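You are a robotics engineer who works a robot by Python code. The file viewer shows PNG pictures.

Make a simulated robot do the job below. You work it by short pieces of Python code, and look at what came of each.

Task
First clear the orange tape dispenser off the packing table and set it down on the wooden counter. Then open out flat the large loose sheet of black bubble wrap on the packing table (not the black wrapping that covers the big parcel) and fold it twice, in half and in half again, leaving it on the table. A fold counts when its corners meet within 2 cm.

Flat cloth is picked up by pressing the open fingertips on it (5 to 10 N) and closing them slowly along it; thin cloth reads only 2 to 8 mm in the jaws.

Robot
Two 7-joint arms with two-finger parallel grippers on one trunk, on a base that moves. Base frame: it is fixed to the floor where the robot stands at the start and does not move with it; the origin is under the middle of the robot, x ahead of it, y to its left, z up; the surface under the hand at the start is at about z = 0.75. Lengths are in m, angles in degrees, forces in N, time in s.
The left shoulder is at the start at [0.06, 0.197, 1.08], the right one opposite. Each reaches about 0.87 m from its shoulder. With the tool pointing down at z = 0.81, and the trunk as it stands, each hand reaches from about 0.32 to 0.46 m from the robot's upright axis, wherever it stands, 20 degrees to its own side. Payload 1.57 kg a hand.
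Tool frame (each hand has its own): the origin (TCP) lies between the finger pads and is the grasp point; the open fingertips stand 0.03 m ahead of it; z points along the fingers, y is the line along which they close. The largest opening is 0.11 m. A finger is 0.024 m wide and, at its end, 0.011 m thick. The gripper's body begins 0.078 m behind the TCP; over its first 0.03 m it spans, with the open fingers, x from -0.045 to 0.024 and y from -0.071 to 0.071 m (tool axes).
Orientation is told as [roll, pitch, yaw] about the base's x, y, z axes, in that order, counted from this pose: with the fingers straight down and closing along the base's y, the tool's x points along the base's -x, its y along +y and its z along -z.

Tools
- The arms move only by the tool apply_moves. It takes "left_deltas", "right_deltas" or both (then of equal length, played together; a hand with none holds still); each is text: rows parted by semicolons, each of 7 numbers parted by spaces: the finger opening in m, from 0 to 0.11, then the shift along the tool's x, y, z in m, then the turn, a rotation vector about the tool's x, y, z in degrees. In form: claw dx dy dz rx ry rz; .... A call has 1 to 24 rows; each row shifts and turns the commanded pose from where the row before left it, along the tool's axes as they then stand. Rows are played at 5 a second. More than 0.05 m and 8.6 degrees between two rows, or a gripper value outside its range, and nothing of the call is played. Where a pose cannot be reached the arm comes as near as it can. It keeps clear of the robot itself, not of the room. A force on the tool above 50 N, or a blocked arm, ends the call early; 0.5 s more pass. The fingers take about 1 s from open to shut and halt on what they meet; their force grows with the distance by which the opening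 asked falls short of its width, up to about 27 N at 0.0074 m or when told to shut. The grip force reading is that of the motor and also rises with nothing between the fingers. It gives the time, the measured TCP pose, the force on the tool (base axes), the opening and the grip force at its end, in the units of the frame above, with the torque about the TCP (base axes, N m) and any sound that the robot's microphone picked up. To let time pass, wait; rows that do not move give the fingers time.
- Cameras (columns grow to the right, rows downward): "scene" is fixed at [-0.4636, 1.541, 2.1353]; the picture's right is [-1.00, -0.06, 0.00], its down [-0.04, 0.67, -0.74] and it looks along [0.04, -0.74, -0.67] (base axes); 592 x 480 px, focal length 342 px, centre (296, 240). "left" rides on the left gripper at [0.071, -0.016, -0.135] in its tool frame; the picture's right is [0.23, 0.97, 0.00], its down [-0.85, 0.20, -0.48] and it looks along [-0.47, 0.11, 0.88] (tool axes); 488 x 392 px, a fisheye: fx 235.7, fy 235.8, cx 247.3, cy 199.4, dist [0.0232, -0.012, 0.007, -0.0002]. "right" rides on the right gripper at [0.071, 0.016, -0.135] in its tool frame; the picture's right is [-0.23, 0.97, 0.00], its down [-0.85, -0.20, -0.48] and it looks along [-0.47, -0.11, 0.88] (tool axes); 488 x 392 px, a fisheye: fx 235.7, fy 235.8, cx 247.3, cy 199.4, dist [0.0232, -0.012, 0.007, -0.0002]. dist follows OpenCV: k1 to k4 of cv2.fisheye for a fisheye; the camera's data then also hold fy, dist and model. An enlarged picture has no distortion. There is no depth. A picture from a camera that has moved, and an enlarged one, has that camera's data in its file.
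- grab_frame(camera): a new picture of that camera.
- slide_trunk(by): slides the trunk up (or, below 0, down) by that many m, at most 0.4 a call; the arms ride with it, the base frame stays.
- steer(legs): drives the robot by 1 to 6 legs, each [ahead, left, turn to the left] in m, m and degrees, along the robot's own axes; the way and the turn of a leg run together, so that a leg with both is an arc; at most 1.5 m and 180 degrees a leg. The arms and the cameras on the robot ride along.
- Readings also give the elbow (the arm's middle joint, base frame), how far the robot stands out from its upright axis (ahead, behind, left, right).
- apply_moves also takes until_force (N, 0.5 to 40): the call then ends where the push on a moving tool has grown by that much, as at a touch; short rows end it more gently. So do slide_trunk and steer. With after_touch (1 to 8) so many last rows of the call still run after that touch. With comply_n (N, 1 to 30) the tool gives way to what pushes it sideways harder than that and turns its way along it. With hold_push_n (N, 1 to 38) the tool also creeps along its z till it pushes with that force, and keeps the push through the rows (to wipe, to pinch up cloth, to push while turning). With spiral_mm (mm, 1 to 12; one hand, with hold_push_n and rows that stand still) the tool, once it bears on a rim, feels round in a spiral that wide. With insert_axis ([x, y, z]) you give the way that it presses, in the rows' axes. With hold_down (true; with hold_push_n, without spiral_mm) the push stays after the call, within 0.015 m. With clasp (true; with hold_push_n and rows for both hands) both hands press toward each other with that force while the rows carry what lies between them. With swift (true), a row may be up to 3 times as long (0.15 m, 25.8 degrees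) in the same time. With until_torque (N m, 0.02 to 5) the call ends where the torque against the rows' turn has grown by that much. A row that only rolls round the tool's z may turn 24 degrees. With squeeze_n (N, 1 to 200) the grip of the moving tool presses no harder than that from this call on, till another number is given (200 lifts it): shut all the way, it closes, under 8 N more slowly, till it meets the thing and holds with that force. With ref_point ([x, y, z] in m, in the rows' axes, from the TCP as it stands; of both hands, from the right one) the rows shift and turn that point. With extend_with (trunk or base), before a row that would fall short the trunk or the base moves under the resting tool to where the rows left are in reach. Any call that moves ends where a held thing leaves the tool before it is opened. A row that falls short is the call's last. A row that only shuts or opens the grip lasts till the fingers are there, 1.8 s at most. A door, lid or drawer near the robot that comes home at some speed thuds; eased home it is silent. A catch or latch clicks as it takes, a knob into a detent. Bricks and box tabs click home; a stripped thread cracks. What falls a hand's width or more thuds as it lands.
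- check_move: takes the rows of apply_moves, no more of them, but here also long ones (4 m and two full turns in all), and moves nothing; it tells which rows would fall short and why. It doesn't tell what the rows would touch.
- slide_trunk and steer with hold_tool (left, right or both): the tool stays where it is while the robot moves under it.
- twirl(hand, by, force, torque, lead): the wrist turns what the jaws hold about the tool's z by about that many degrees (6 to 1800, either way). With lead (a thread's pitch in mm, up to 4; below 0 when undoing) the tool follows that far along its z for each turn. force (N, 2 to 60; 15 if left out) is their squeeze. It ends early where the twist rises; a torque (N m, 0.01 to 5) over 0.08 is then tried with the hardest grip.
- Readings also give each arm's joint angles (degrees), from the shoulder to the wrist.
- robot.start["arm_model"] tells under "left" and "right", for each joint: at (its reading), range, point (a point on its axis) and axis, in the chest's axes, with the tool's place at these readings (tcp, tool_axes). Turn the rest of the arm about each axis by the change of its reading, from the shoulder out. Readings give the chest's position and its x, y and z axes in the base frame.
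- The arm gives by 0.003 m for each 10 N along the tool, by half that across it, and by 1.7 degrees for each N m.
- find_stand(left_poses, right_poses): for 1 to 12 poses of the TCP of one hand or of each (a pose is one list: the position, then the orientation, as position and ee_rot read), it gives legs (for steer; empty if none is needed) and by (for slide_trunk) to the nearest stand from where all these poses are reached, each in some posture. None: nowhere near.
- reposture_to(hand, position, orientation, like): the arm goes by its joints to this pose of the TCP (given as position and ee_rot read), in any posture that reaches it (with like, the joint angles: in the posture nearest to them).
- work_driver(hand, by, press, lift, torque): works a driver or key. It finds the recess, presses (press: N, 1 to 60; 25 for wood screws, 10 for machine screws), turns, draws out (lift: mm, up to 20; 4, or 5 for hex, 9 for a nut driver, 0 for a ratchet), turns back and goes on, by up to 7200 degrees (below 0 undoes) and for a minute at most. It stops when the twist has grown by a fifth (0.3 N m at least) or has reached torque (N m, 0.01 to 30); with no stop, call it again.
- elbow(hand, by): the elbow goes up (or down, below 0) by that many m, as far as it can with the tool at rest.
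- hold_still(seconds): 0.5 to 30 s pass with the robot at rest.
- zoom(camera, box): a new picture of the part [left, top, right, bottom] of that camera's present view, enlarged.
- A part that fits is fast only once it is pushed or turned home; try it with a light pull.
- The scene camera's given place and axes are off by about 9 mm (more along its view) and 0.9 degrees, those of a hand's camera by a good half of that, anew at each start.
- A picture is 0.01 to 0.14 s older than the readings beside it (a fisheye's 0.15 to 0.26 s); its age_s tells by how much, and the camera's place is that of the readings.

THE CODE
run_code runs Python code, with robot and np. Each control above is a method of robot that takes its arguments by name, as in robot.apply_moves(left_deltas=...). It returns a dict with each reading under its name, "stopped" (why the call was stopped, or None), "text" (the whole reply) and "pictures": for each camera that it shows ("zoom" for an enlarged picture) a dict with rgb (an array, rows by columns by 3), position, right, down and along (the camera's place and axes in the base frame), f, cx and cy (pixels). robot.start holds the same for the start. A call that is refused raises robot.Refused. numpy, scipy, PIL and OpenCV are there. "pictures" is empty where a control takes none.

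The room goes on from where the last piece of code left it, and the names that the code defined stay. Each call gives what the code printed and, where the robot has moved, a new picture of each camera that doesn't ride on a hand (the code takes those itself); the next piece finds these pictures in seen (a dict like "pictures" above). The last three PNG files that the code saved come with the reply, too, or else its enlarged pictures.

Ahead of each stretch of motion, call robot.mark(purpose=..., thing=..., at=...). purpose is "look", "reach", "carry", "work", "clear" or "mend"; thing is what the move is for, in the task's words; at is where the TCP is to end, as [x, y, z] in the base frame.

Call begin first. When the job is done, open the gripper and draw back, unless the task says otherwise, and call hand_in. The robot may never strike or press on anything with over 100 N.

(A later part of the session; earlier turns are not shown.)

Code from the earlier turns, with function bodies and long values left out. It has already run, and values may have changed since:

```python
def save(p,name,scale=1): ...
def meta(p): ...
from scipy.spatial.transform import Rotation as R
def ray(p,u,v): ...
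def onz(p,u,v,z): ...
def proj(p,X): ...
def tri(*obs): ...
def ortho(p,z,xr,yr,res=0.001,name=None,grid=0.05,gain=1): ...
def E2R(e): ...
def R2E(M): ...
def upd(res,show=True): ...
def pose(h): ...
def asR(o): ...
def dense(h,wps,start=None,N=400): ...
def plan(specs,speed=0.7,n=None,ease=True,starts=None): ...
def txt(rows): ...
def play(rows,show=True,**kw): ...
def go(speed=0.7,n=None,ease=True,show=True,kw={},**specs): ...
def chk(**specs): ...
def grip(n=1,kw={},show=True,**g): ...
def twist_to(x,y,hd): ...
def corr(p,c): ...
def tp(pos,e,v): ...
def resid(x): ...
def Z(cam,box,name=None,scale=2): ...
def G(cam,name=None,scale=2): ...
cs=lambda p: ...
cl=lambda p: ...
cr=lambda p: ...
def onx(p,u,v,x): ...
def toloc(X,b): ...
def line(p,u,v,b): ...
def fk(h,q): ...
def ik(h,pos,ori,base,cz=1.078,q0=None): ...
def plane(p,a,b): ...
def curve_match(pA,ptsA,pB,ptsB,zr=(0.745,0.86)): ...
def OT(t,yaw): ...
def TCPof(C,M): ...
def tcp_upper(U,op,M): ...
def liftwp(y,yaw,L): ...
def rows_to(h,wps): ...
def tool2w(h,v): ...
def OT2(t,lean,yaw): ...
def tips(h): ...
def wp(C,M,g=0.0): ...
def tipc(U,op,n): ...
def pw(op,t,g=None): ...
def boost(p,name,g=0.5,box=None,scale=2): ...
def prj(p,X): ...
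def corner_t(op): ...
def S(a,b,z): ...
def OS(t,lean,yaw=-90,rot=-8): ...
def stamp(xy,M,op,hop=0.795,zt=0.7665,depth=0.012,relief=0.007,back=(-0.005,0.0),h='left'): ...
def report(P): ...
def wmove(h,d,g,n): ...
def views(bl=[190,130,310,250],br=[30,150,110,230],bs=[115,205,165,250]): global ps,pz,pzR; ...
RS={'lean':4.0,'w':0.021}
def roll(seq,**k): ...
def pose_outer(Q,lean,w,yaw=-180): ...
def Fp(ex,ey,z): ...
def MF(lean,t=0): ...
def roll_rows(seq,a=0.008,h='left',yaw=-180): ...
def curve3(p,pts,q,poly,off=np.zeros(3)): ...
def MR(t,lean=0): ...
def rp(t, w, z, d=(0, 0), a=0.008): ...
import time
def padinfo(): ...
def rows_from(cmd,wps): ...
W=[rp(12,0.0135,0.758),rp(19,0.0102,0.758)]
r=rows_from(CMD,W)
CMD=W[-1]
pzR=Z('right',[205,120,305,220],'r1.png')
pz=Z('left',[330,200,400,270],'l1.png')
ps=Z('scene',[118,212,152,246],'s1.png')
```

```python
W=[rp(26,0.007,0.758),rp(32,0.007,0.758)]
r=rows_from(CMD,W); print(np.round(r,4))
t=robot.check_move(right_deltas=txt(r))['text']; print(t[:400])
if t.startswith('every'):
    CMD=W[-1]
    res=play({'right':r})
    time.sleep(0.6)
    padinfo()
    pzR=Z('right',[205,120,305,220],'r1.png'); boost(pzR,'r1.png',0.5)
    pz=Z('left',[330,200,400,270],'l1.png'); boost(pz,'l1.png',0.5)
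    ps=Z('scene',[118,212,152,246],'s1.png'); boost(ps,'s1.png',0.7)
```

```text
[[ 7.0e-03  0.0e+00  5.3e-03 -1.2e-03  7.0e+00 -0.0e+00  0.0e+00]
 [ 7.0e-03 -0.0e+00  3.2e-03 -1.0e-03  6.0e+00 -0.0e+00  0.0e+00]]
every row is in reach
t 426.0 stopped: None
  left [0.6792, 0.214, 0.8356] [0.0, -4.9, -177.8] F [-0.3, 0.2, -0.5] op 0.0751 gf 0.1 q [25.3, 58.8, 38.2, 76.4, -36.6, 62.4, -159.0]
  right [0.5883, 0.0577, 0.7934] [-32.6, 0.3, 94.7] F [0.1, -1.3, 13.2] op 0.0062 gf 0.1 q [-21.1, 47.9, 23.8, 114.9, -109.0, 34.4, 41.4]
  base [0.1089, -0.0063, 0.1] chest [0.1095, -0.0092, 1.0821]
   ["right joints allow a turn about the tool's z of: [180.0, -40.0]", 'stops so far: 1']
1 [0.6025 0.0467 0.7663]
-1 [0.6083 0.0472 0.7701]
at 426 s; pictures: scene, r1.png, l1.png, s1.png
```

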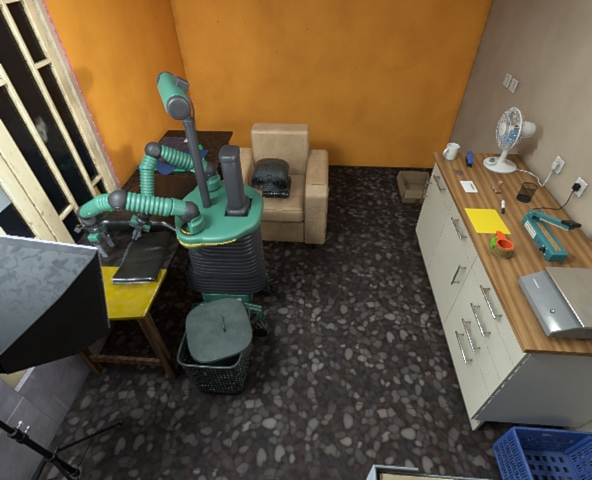

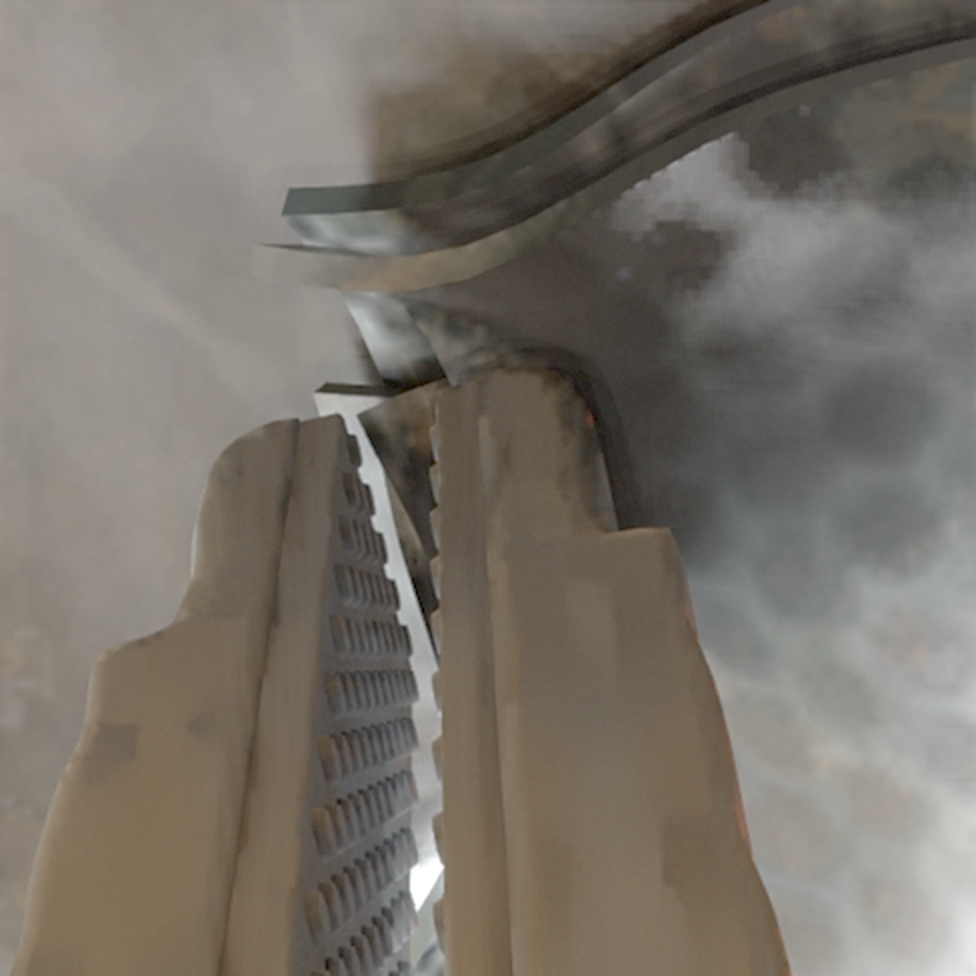

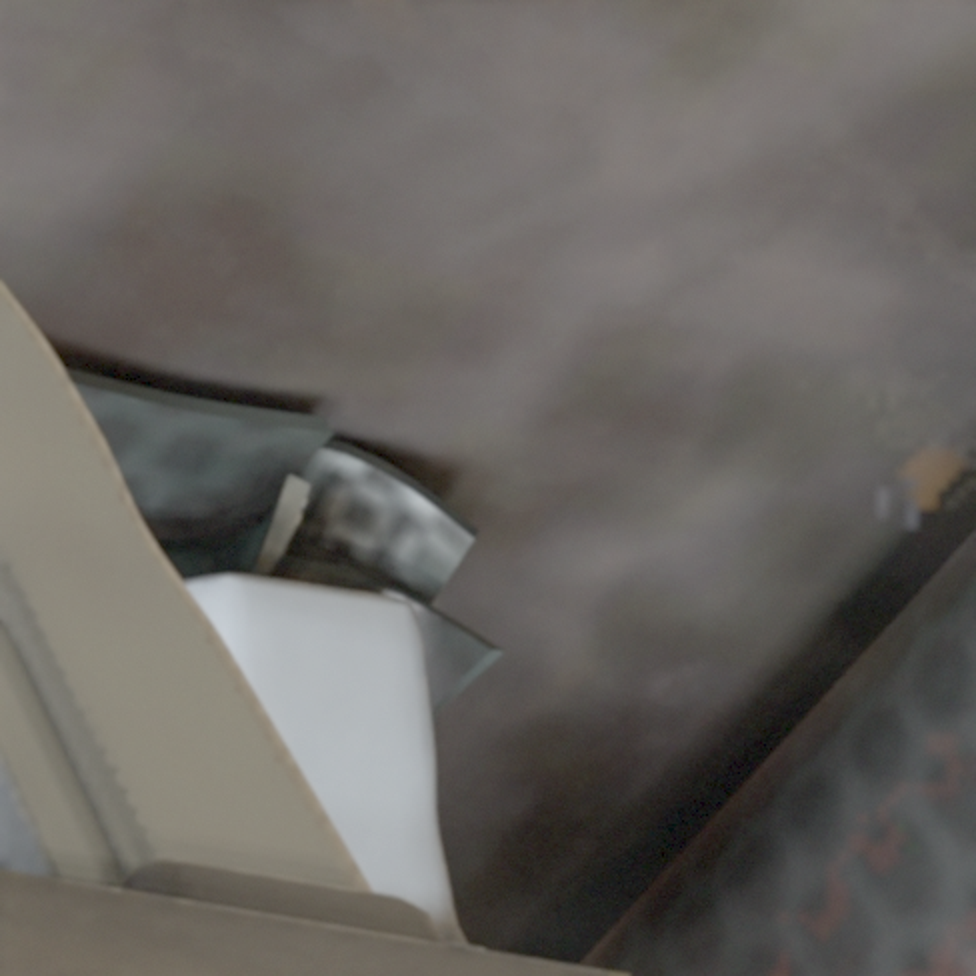

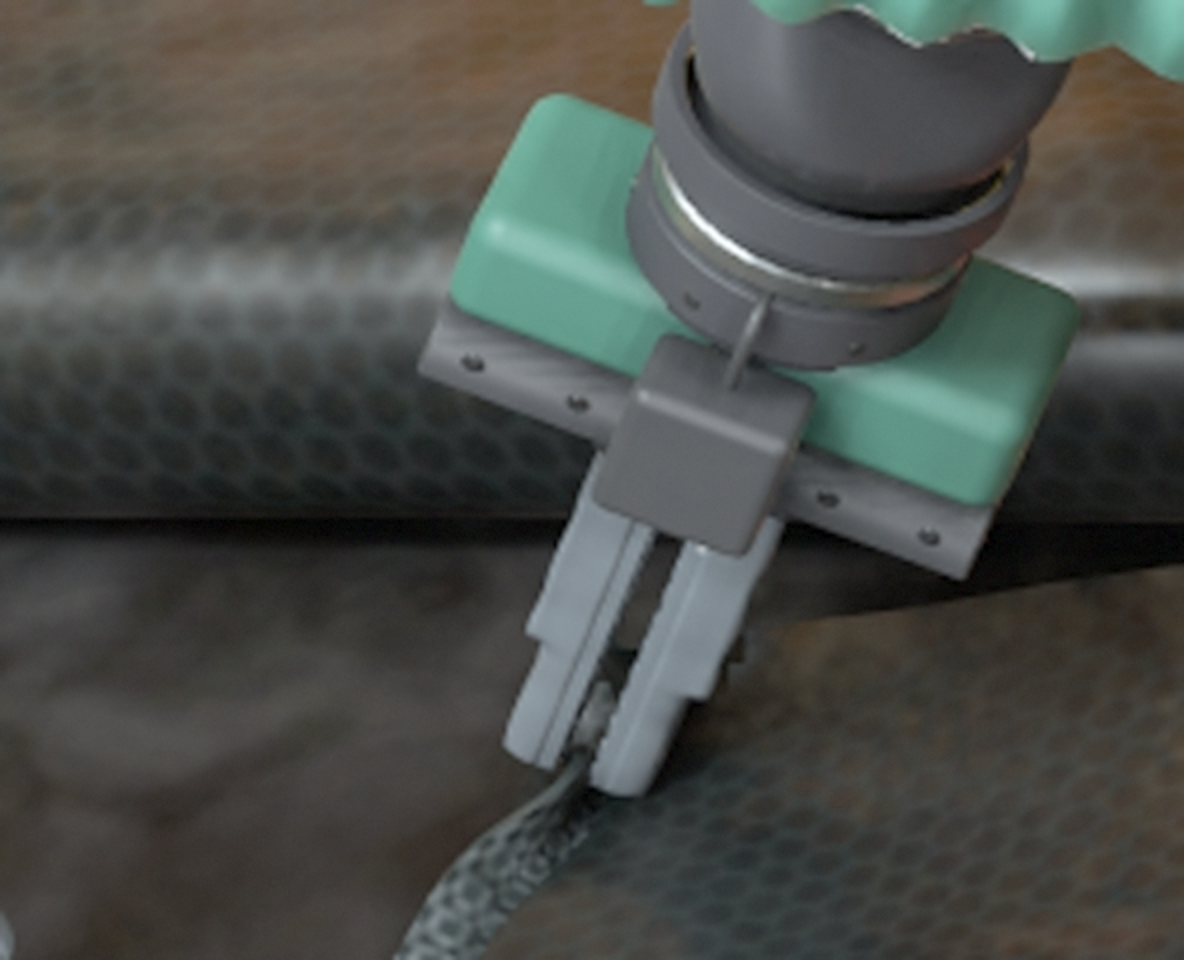

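```python
W=[rp(32,0.003,0.758),rp(32,0.003,0.758),rp(32,0.003,0.758)]
r=rows_from(CMD,W); CMD=W[-1]
res=play({'right':r})
time.sleep(0.6)
padinfo()
pzR=Z('right',[205,120,305,220],'r1.png'); boost(pzR,'r1.png',0.5)
pz=Z('left',[330,200,400,270],'l1.png'); boost(pz,'l1.png',0.5)
ps=Z('scene',[126,222,144,240],'s1.png'); boost(ps,'s1.png',0.7)
```

```text
t 427.0 stopped: None
  left [0.6792, 0.214, 0.8357] [0.0, -4.9, -177.8] F [0.0, 0.3, 0.3] op 0.0751 gf 0.1 q [25.3, 58.7, 38.2, 76.5, -36.6, 62.4, -159.0]
  right [0.5856, 0.0574, 0.7927] [-33.1, -0.1, 95.0] F [-0.1, -1.8, 13.2] op 0.0045 gf 5.3 q [-20.8, 48.0, 24.0, 115.7, -111.3, 34.6, 43.5]
  base [0.1089, -0.0063, 0.1] chest [0.1096, -0.0093, 1.0821]
   ["right joints allow a turn about the tool's z of: [170.0, -40.0]", 'stops so far: 1']
1 [0.6017 0.0468 0.7667]
-1 [0.6042 0.047  0.7684]
at 427 s; pictures: scene, r1.png, l1.png, s1.png
```

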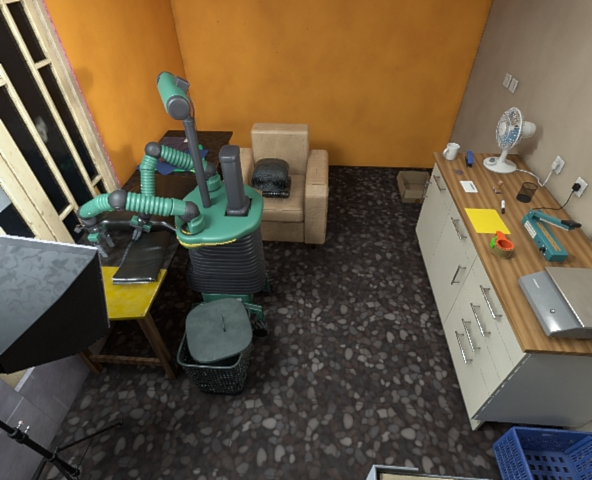

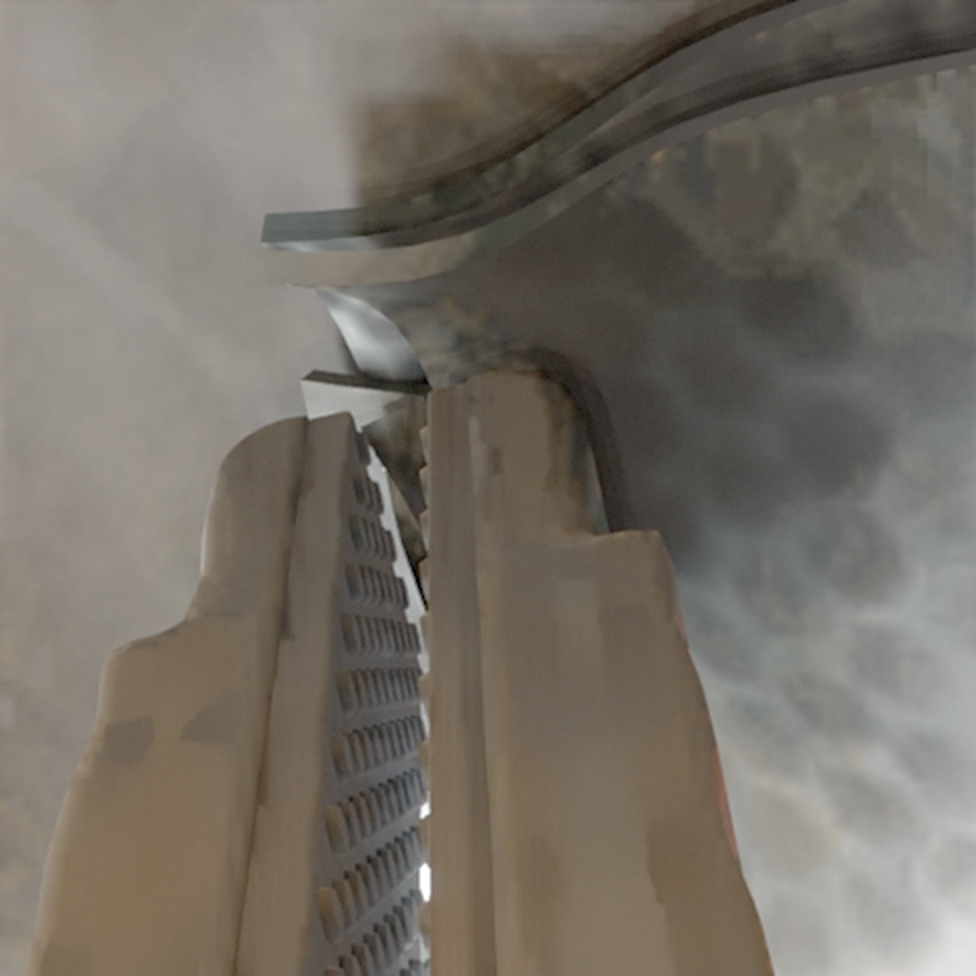

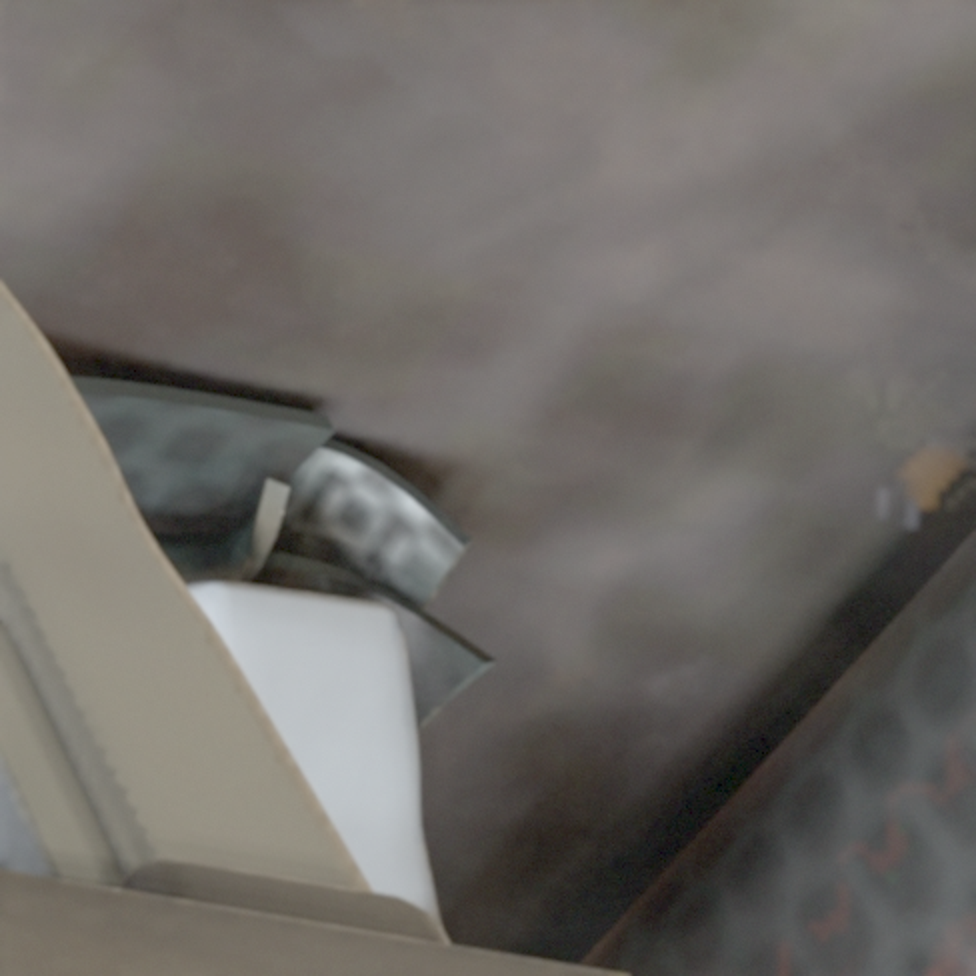

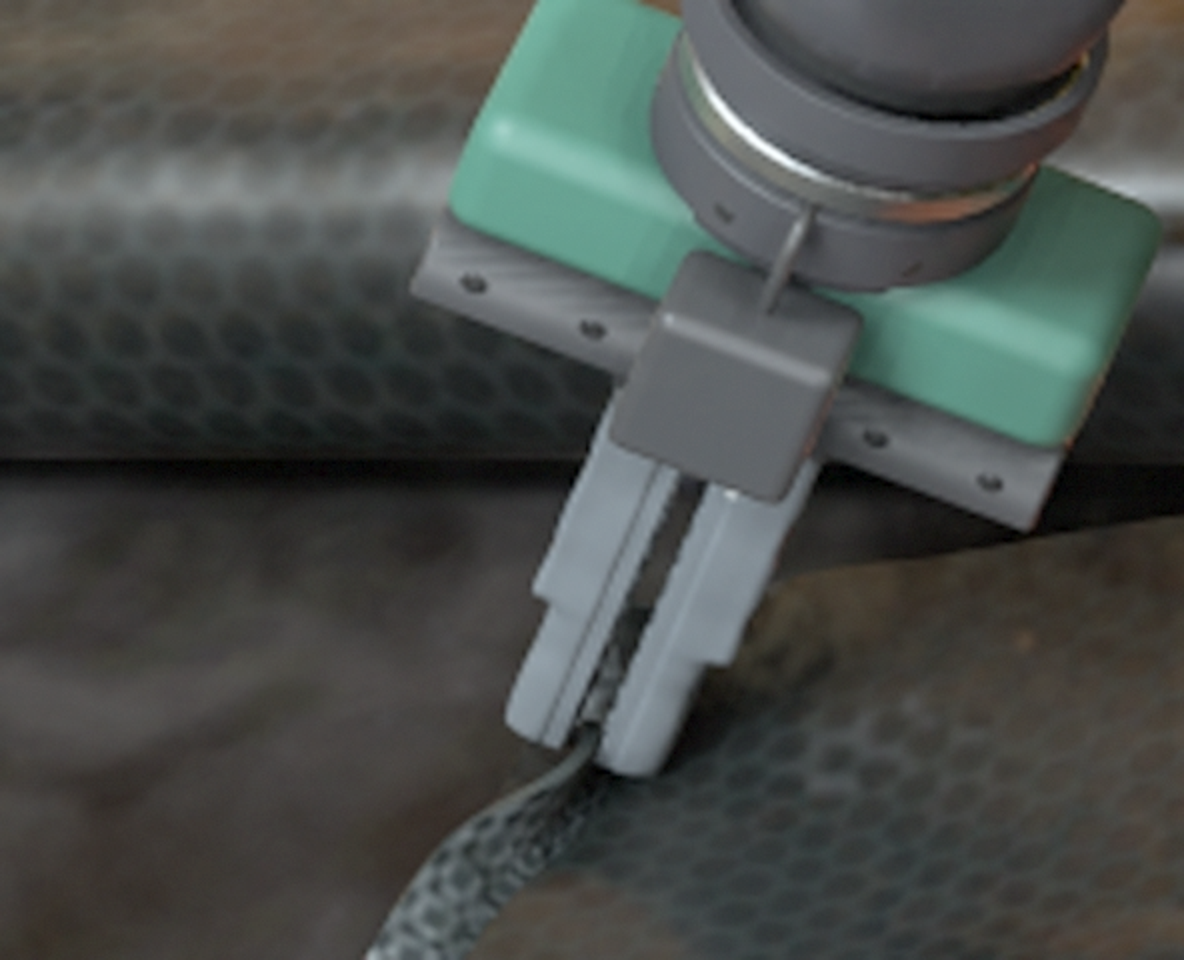

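```python
print('L3',tri((pz,278/2,482/2),(pzR,365/2,428/2)))
print('L2',tri((pz,328/2,420/2),(pzR,305/2,377/2)))
print('L1',tri((pz,466/2,545/2),(pzR,262/2,228/2)))
print('L4',tri((pz,492/2,660/2),(pzR,258/2,265/2)))
for z in (0.754,0.758,0.762,0.766,0.770,0.774): print(z,np.round(onz(pz,278/2,482/2,z),4),np.round(onz(pzR,365/2,428/2,z),4))
```

```text
L3 (array([0.6124, 0.0551, 0.7568]), [0.0008, 0.0008])
L2 (array([0.6204, 0.0522, 0.7538]), [0.0009, 0.0009])
L1 (array([0.6141, 0.0352, 0.763 ]), [0.0009, 0.0009])
L4 (array([0.6068, 0.0335, 0.7736]), [0.0014, 0.0014])
0.754 [0.6108 0.0521 0.754 ] [0.614  0.0571 0.754 ]
0.758 [0.6138 0.0555 0.758 ] [0.6108 0.055  0.758 ]
0.762 [0.6167 0.0589 0.762 ] [0.6077 0.0529 0.762 ]
0.766 [0.6197 0.0624 0.766 ] [0.6046 0.0508 0.766 ]
0.77 [0.6226 0.0658 0.77  ] [0.6014 0.0488 0.77  ]
0.774 [0.6256 0.0693 0.774 ] [0.5983 0.0467 0.774 ]
at 427 s; pictures: none, as the robot has not moved
```

```python
robot.mark(purpose="clear", thing="folded black bubble wrap", at=[0.50,0.06,0.85])
W=[rp(32,0.010,0.7585),rp(30,0.018,0.760),rp(28,0.024,0.766,d=(-0.002,0)),rp(24,0.028,0.778,d=(-0.008,0.002))]
r1=rows_from(CMD,W)
st=W[-1]
W2=[wp([0.575,0.066,0.808],MR(17),0.036),wp([0.545,0.064,0.820],MR(10),0.046),wp([0.515,0.062,0.822],MR(4),0.055),wp([0.50,0.06,0.82],MR(0),0.06)]
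r2=rows_from(st,W2)
r=np.vstack([r1,r2]); print(np.round(r,4)); print(np.linalg.norm(r[:,1:4],axis=1))
t=robot.check_move(right_deltas=txt(r))['text']; print(t[:400])
if t.startswith('every'):
    res=play({'right':r})
    time.sleep(0.6)
    print(tips('right'))
    pz=Z('left',[330,200,400,270],'l1.png'); boost(pz,'l1.png',0.5)
    pr=G('right','r0.png')
    ps=Z('scene',[115,205,165,250],'s1.png'); boost(ps,'s1.png',0.7)
```

```text
[[ 1.00e-02 -0.00e+00 -3.80e-03 -4.00e-04  0.00e+00  0.00e+00  0.00e+00]
 [ 1.80e-02  0.00e+00 -5.80e-03 -7.00e-04 -2.00e+00  0.00e+00  0.00e+00]
 [ 2.40e-02  0.00e+00 -5.30e-03 -5.50e-03 -2.00e+00  0.00e+00  0.00e+00]
 [ 2.80e-02 -2.00e-03 -4.40e-03 -1.18e-02 -4.00e+00  0.00e+00 -0.00e+00]
 [ 3.60e-02 -4.90e-03  1.66e-02 -3.19e-02 -7.00e+00  0.00e+00 -0.00e+00]
 [ 4.60e-02 -6.00e-04  2.16e-02 -2.00e-02 -7.00e+00  0.00e+00  0.00e+00]
 [ 5.50e-02 -6.00e-04  2.61e-02 -7.00e-03 -6.00e+00  0.00e+00 -0.00e+00]
 [ 6.00e-02  7.00e-04  1.31e-02  1.00e-03 -4.00e+00  0.00e+00  0.00e+00]]
[0.00378876 0.00586879 0.00762551 0.01274704 0.03628395 0.02945859
 0.02705571 0.01318412]
every row is in reach
t 429.1 stopped: None
  left [0.6798, 0.2144, 0.8358] [0.1, -4.9, -177.8] F [-0.2, 0.4, 0.3] op 0.0751 gf 0.1 q [25.3, 58.6, 38.3, 76.5, -36.6, 62.4, -159.0]
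  right [0.498, 0.0585, 0.8485] [-0.5, -0.2, 95.1] F [-0.4, 0.0, 0.0] op 0.0596 gf 0.0 q [-3.0, 44.3, 46.3, 108.9, -44.9, 46.0, -20.8]
  base [0.1089, -0.0063, 0.1] chest [0.1108, -0.0089, 1.0814]
   ["right joints allow a turn about the tool's z of: [140.0, -170.0]", 'stops so far: 1']
[0.49825145 0.05862757 0.81850133]
at 429 s; pictures: scene, l1.png, r0.png, s1.png
```

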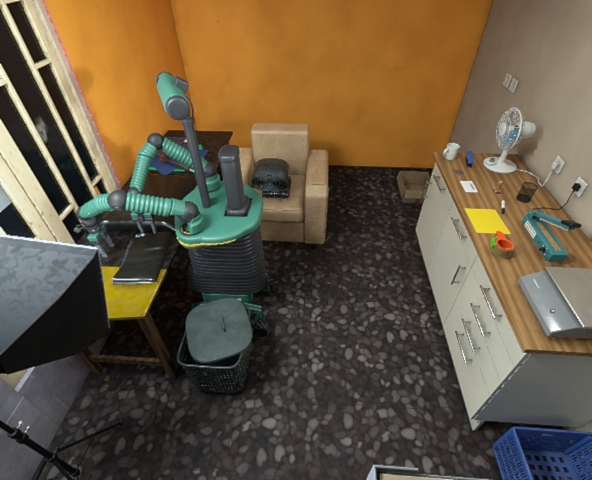

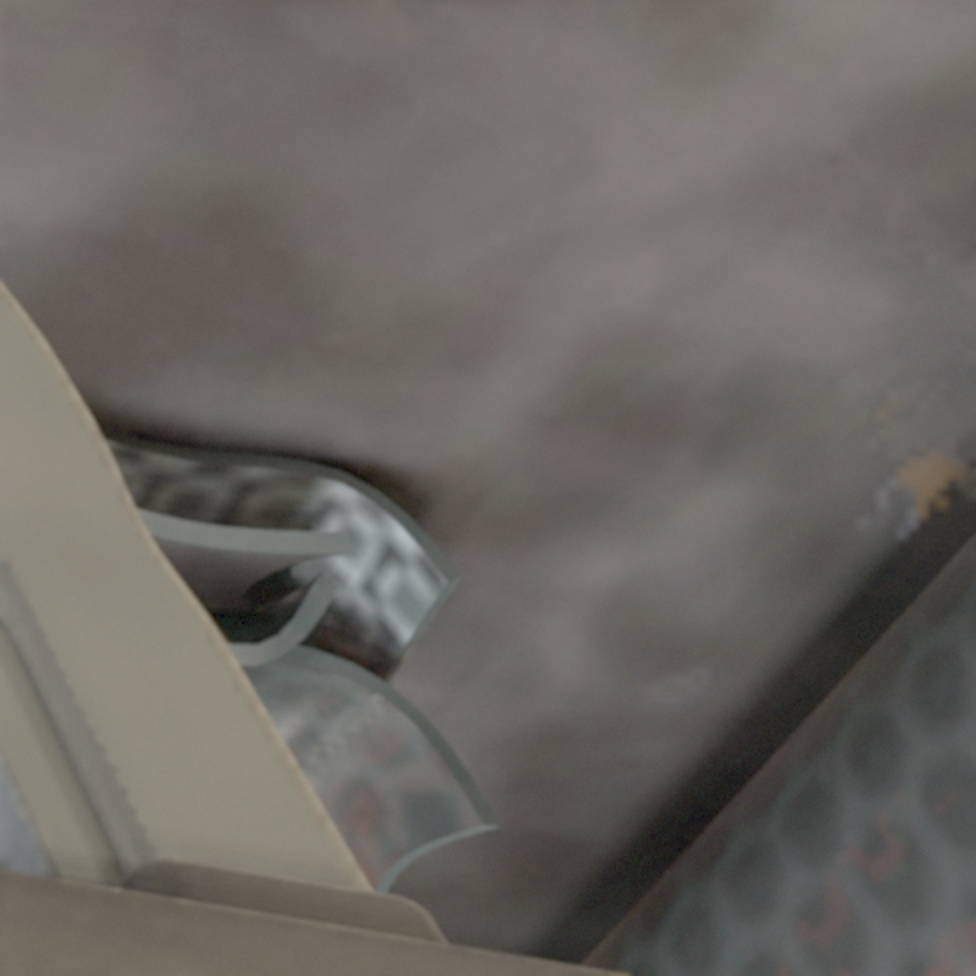

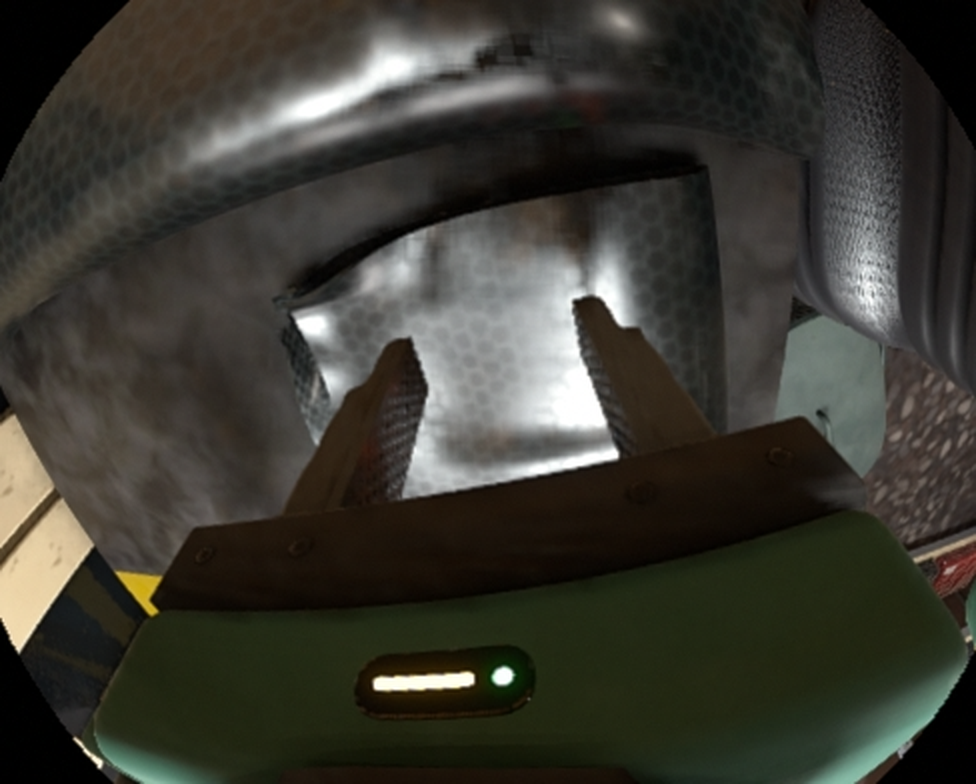

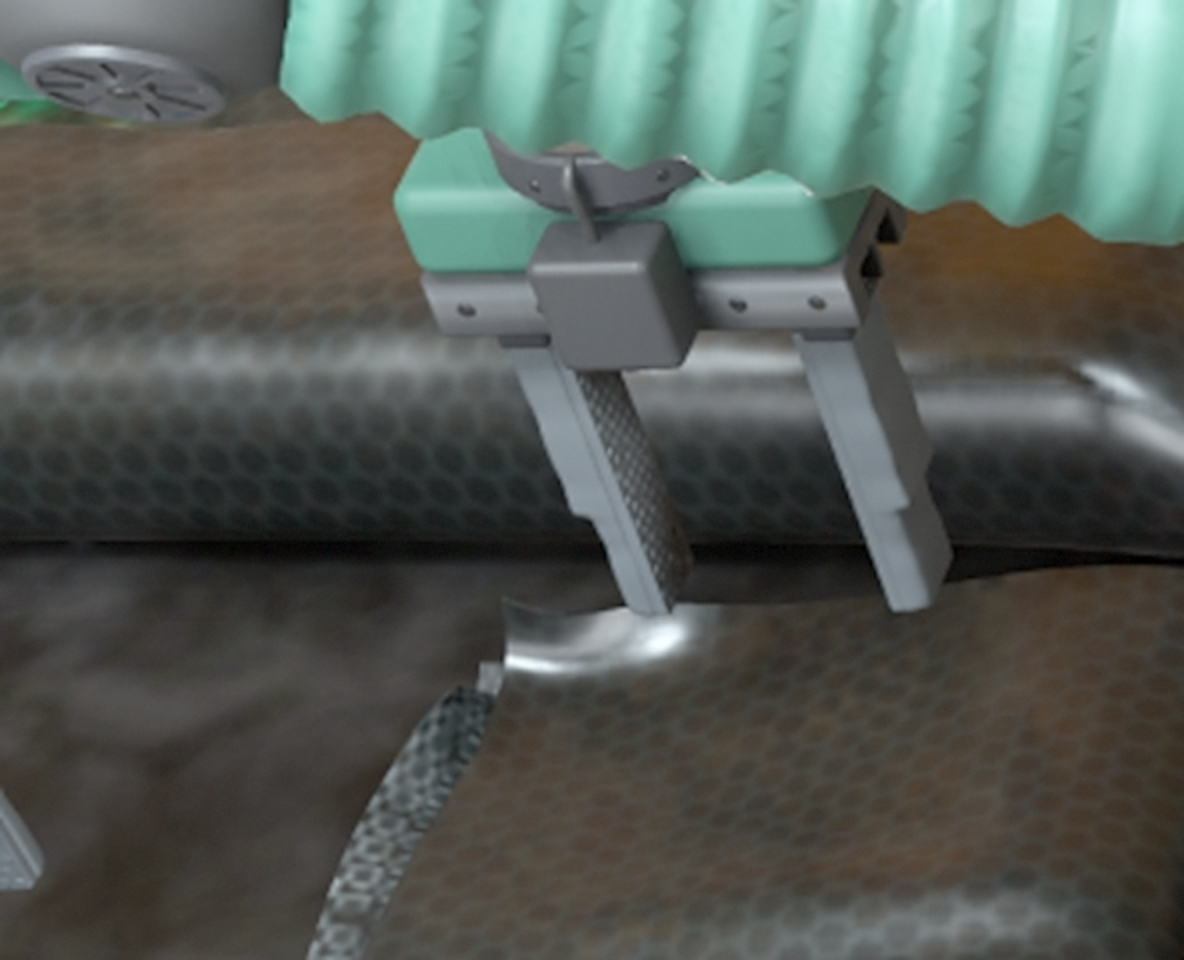

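```python
pzR=Z('right',[122,128,172,178],'r1.png'); boost(pzR,'r1.png',0.5)
pz=Z('left',[340,225,380,265],'l1.png'); boost(pz,'l1.png',0.5)
ps=Z('scene',[128,224,146,242],'s1.png'); boost(ps,'s1.png',0.6)
```

```text
at 429 s; pictures: r1.png, l1.png, s1.png
```

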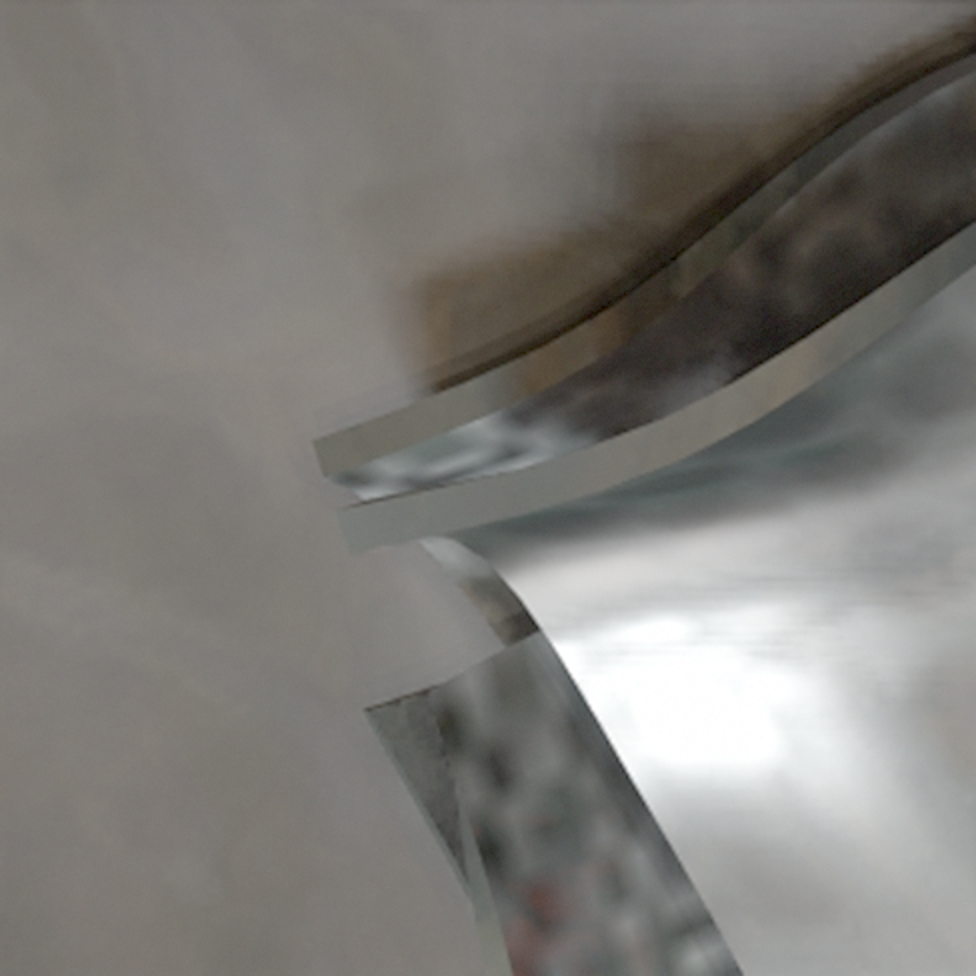

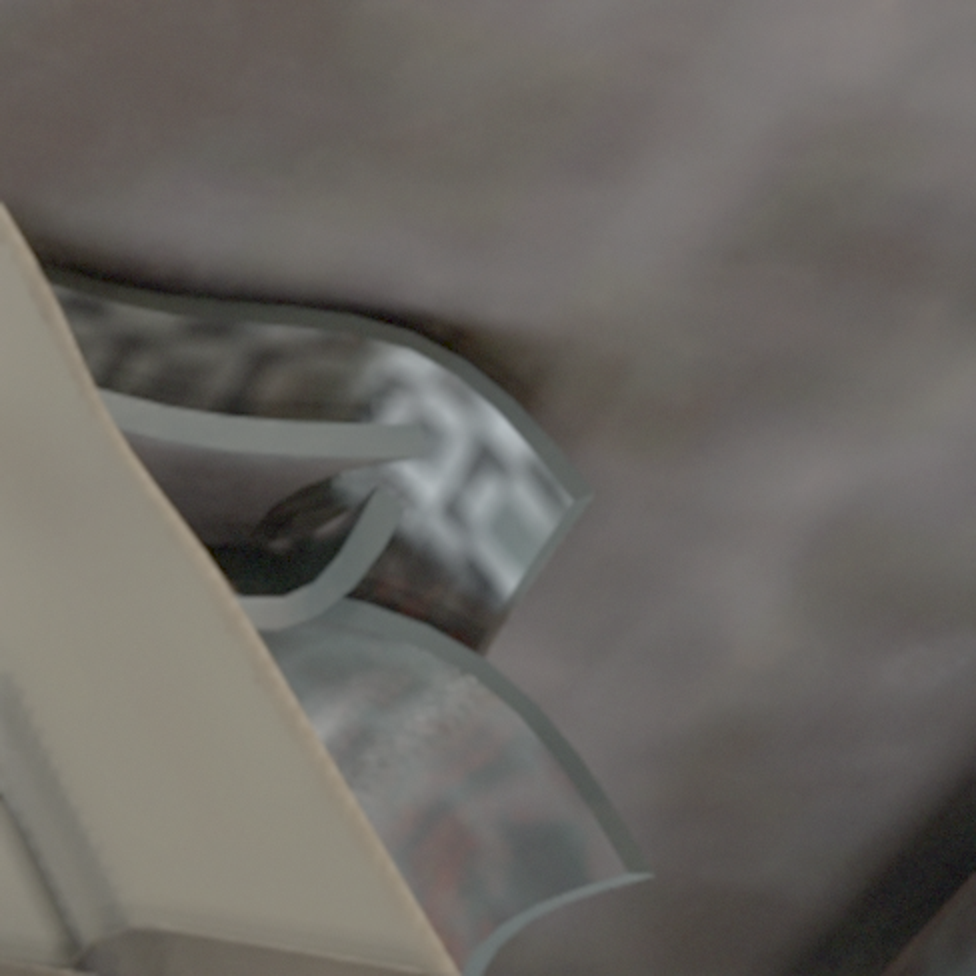

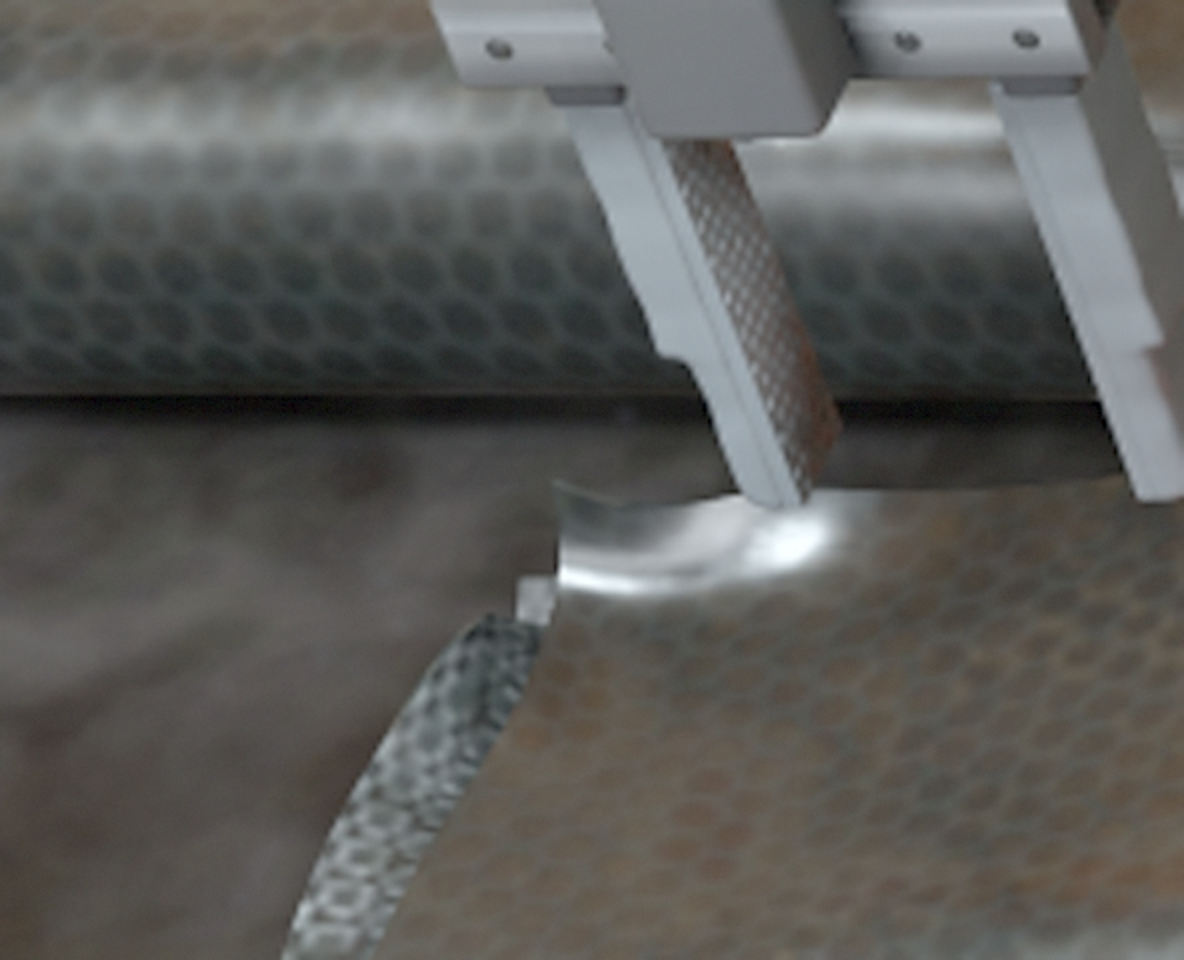

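```python
O={'L1':((582,497),(320,458)),'L2':((428,440),(367,709)),'L3':((391,491),(429,690)),'L4':((640,876),(346,532))}
P={}
for k,(a,b) in O.items():
    X,e=tri((pz,a[0]/2,a[1]/2),(pzR,b[0]/2,b[1]/2)); P[k]=X; print(k,X,e)
report(P)
```

```text
L1 [0.6113 0.0373 0.7639] [0.0015, 0.0015]
L2 [0.6142 0.0528 0.7652] [0.0018, 0.0018]
L3 [0.6093 0.0524 0.7654] [0.0013, 0.0013]
L4 [0.5977 0.0364 0.7876] [0.0016, 0.0016]
{'L1': [0.6113, 0.0373, 0.7639], 'L2': [0.6142, 0.0528, 0.7652], 'L3': [0.6093, 0.0524, 0.7654], 'L4': [0.5977, 0.0364, 0.7876]}
L1 L2 [-0.3 -1.6 -0.1] plane 1.58  3D 1.58
L1 L3 [ 0.2 -1.5 -0.1] plane 1.52  3D 1.53
L1 L4 [ 1.4  0.1 -2.4] plane 1.36  3D 2.73
L2 L3 [ 0.5  0.  -0. ] plane 0.49  3D 0.49
L2 L4 [ 1.6  1.6 -2.2] plane 2.33  3D 3.23
L3 L4 [ 1.2  1.6 -2.2] plane 1.98  3D 2.97
at 429 s; pictures: none, as the robot has not moved
```

```python
print(RS)
pzR2=Z('right',[120,80,260,220],'r1.png'); boost(pzR2,'r1.png',0.6)
pz2=Z('left',[330,215,410,295],'l1.png'); boost(pz2,'l1.png',0.55)
ps=Z('scene',[100,215,180,295],'s1.png'); boost(ps,'s1.png',0.7)
```

```text
{'lean': -13, 'w': 0.008}
at 429 s; pictures: r1.png, l1.png, s1.png
```

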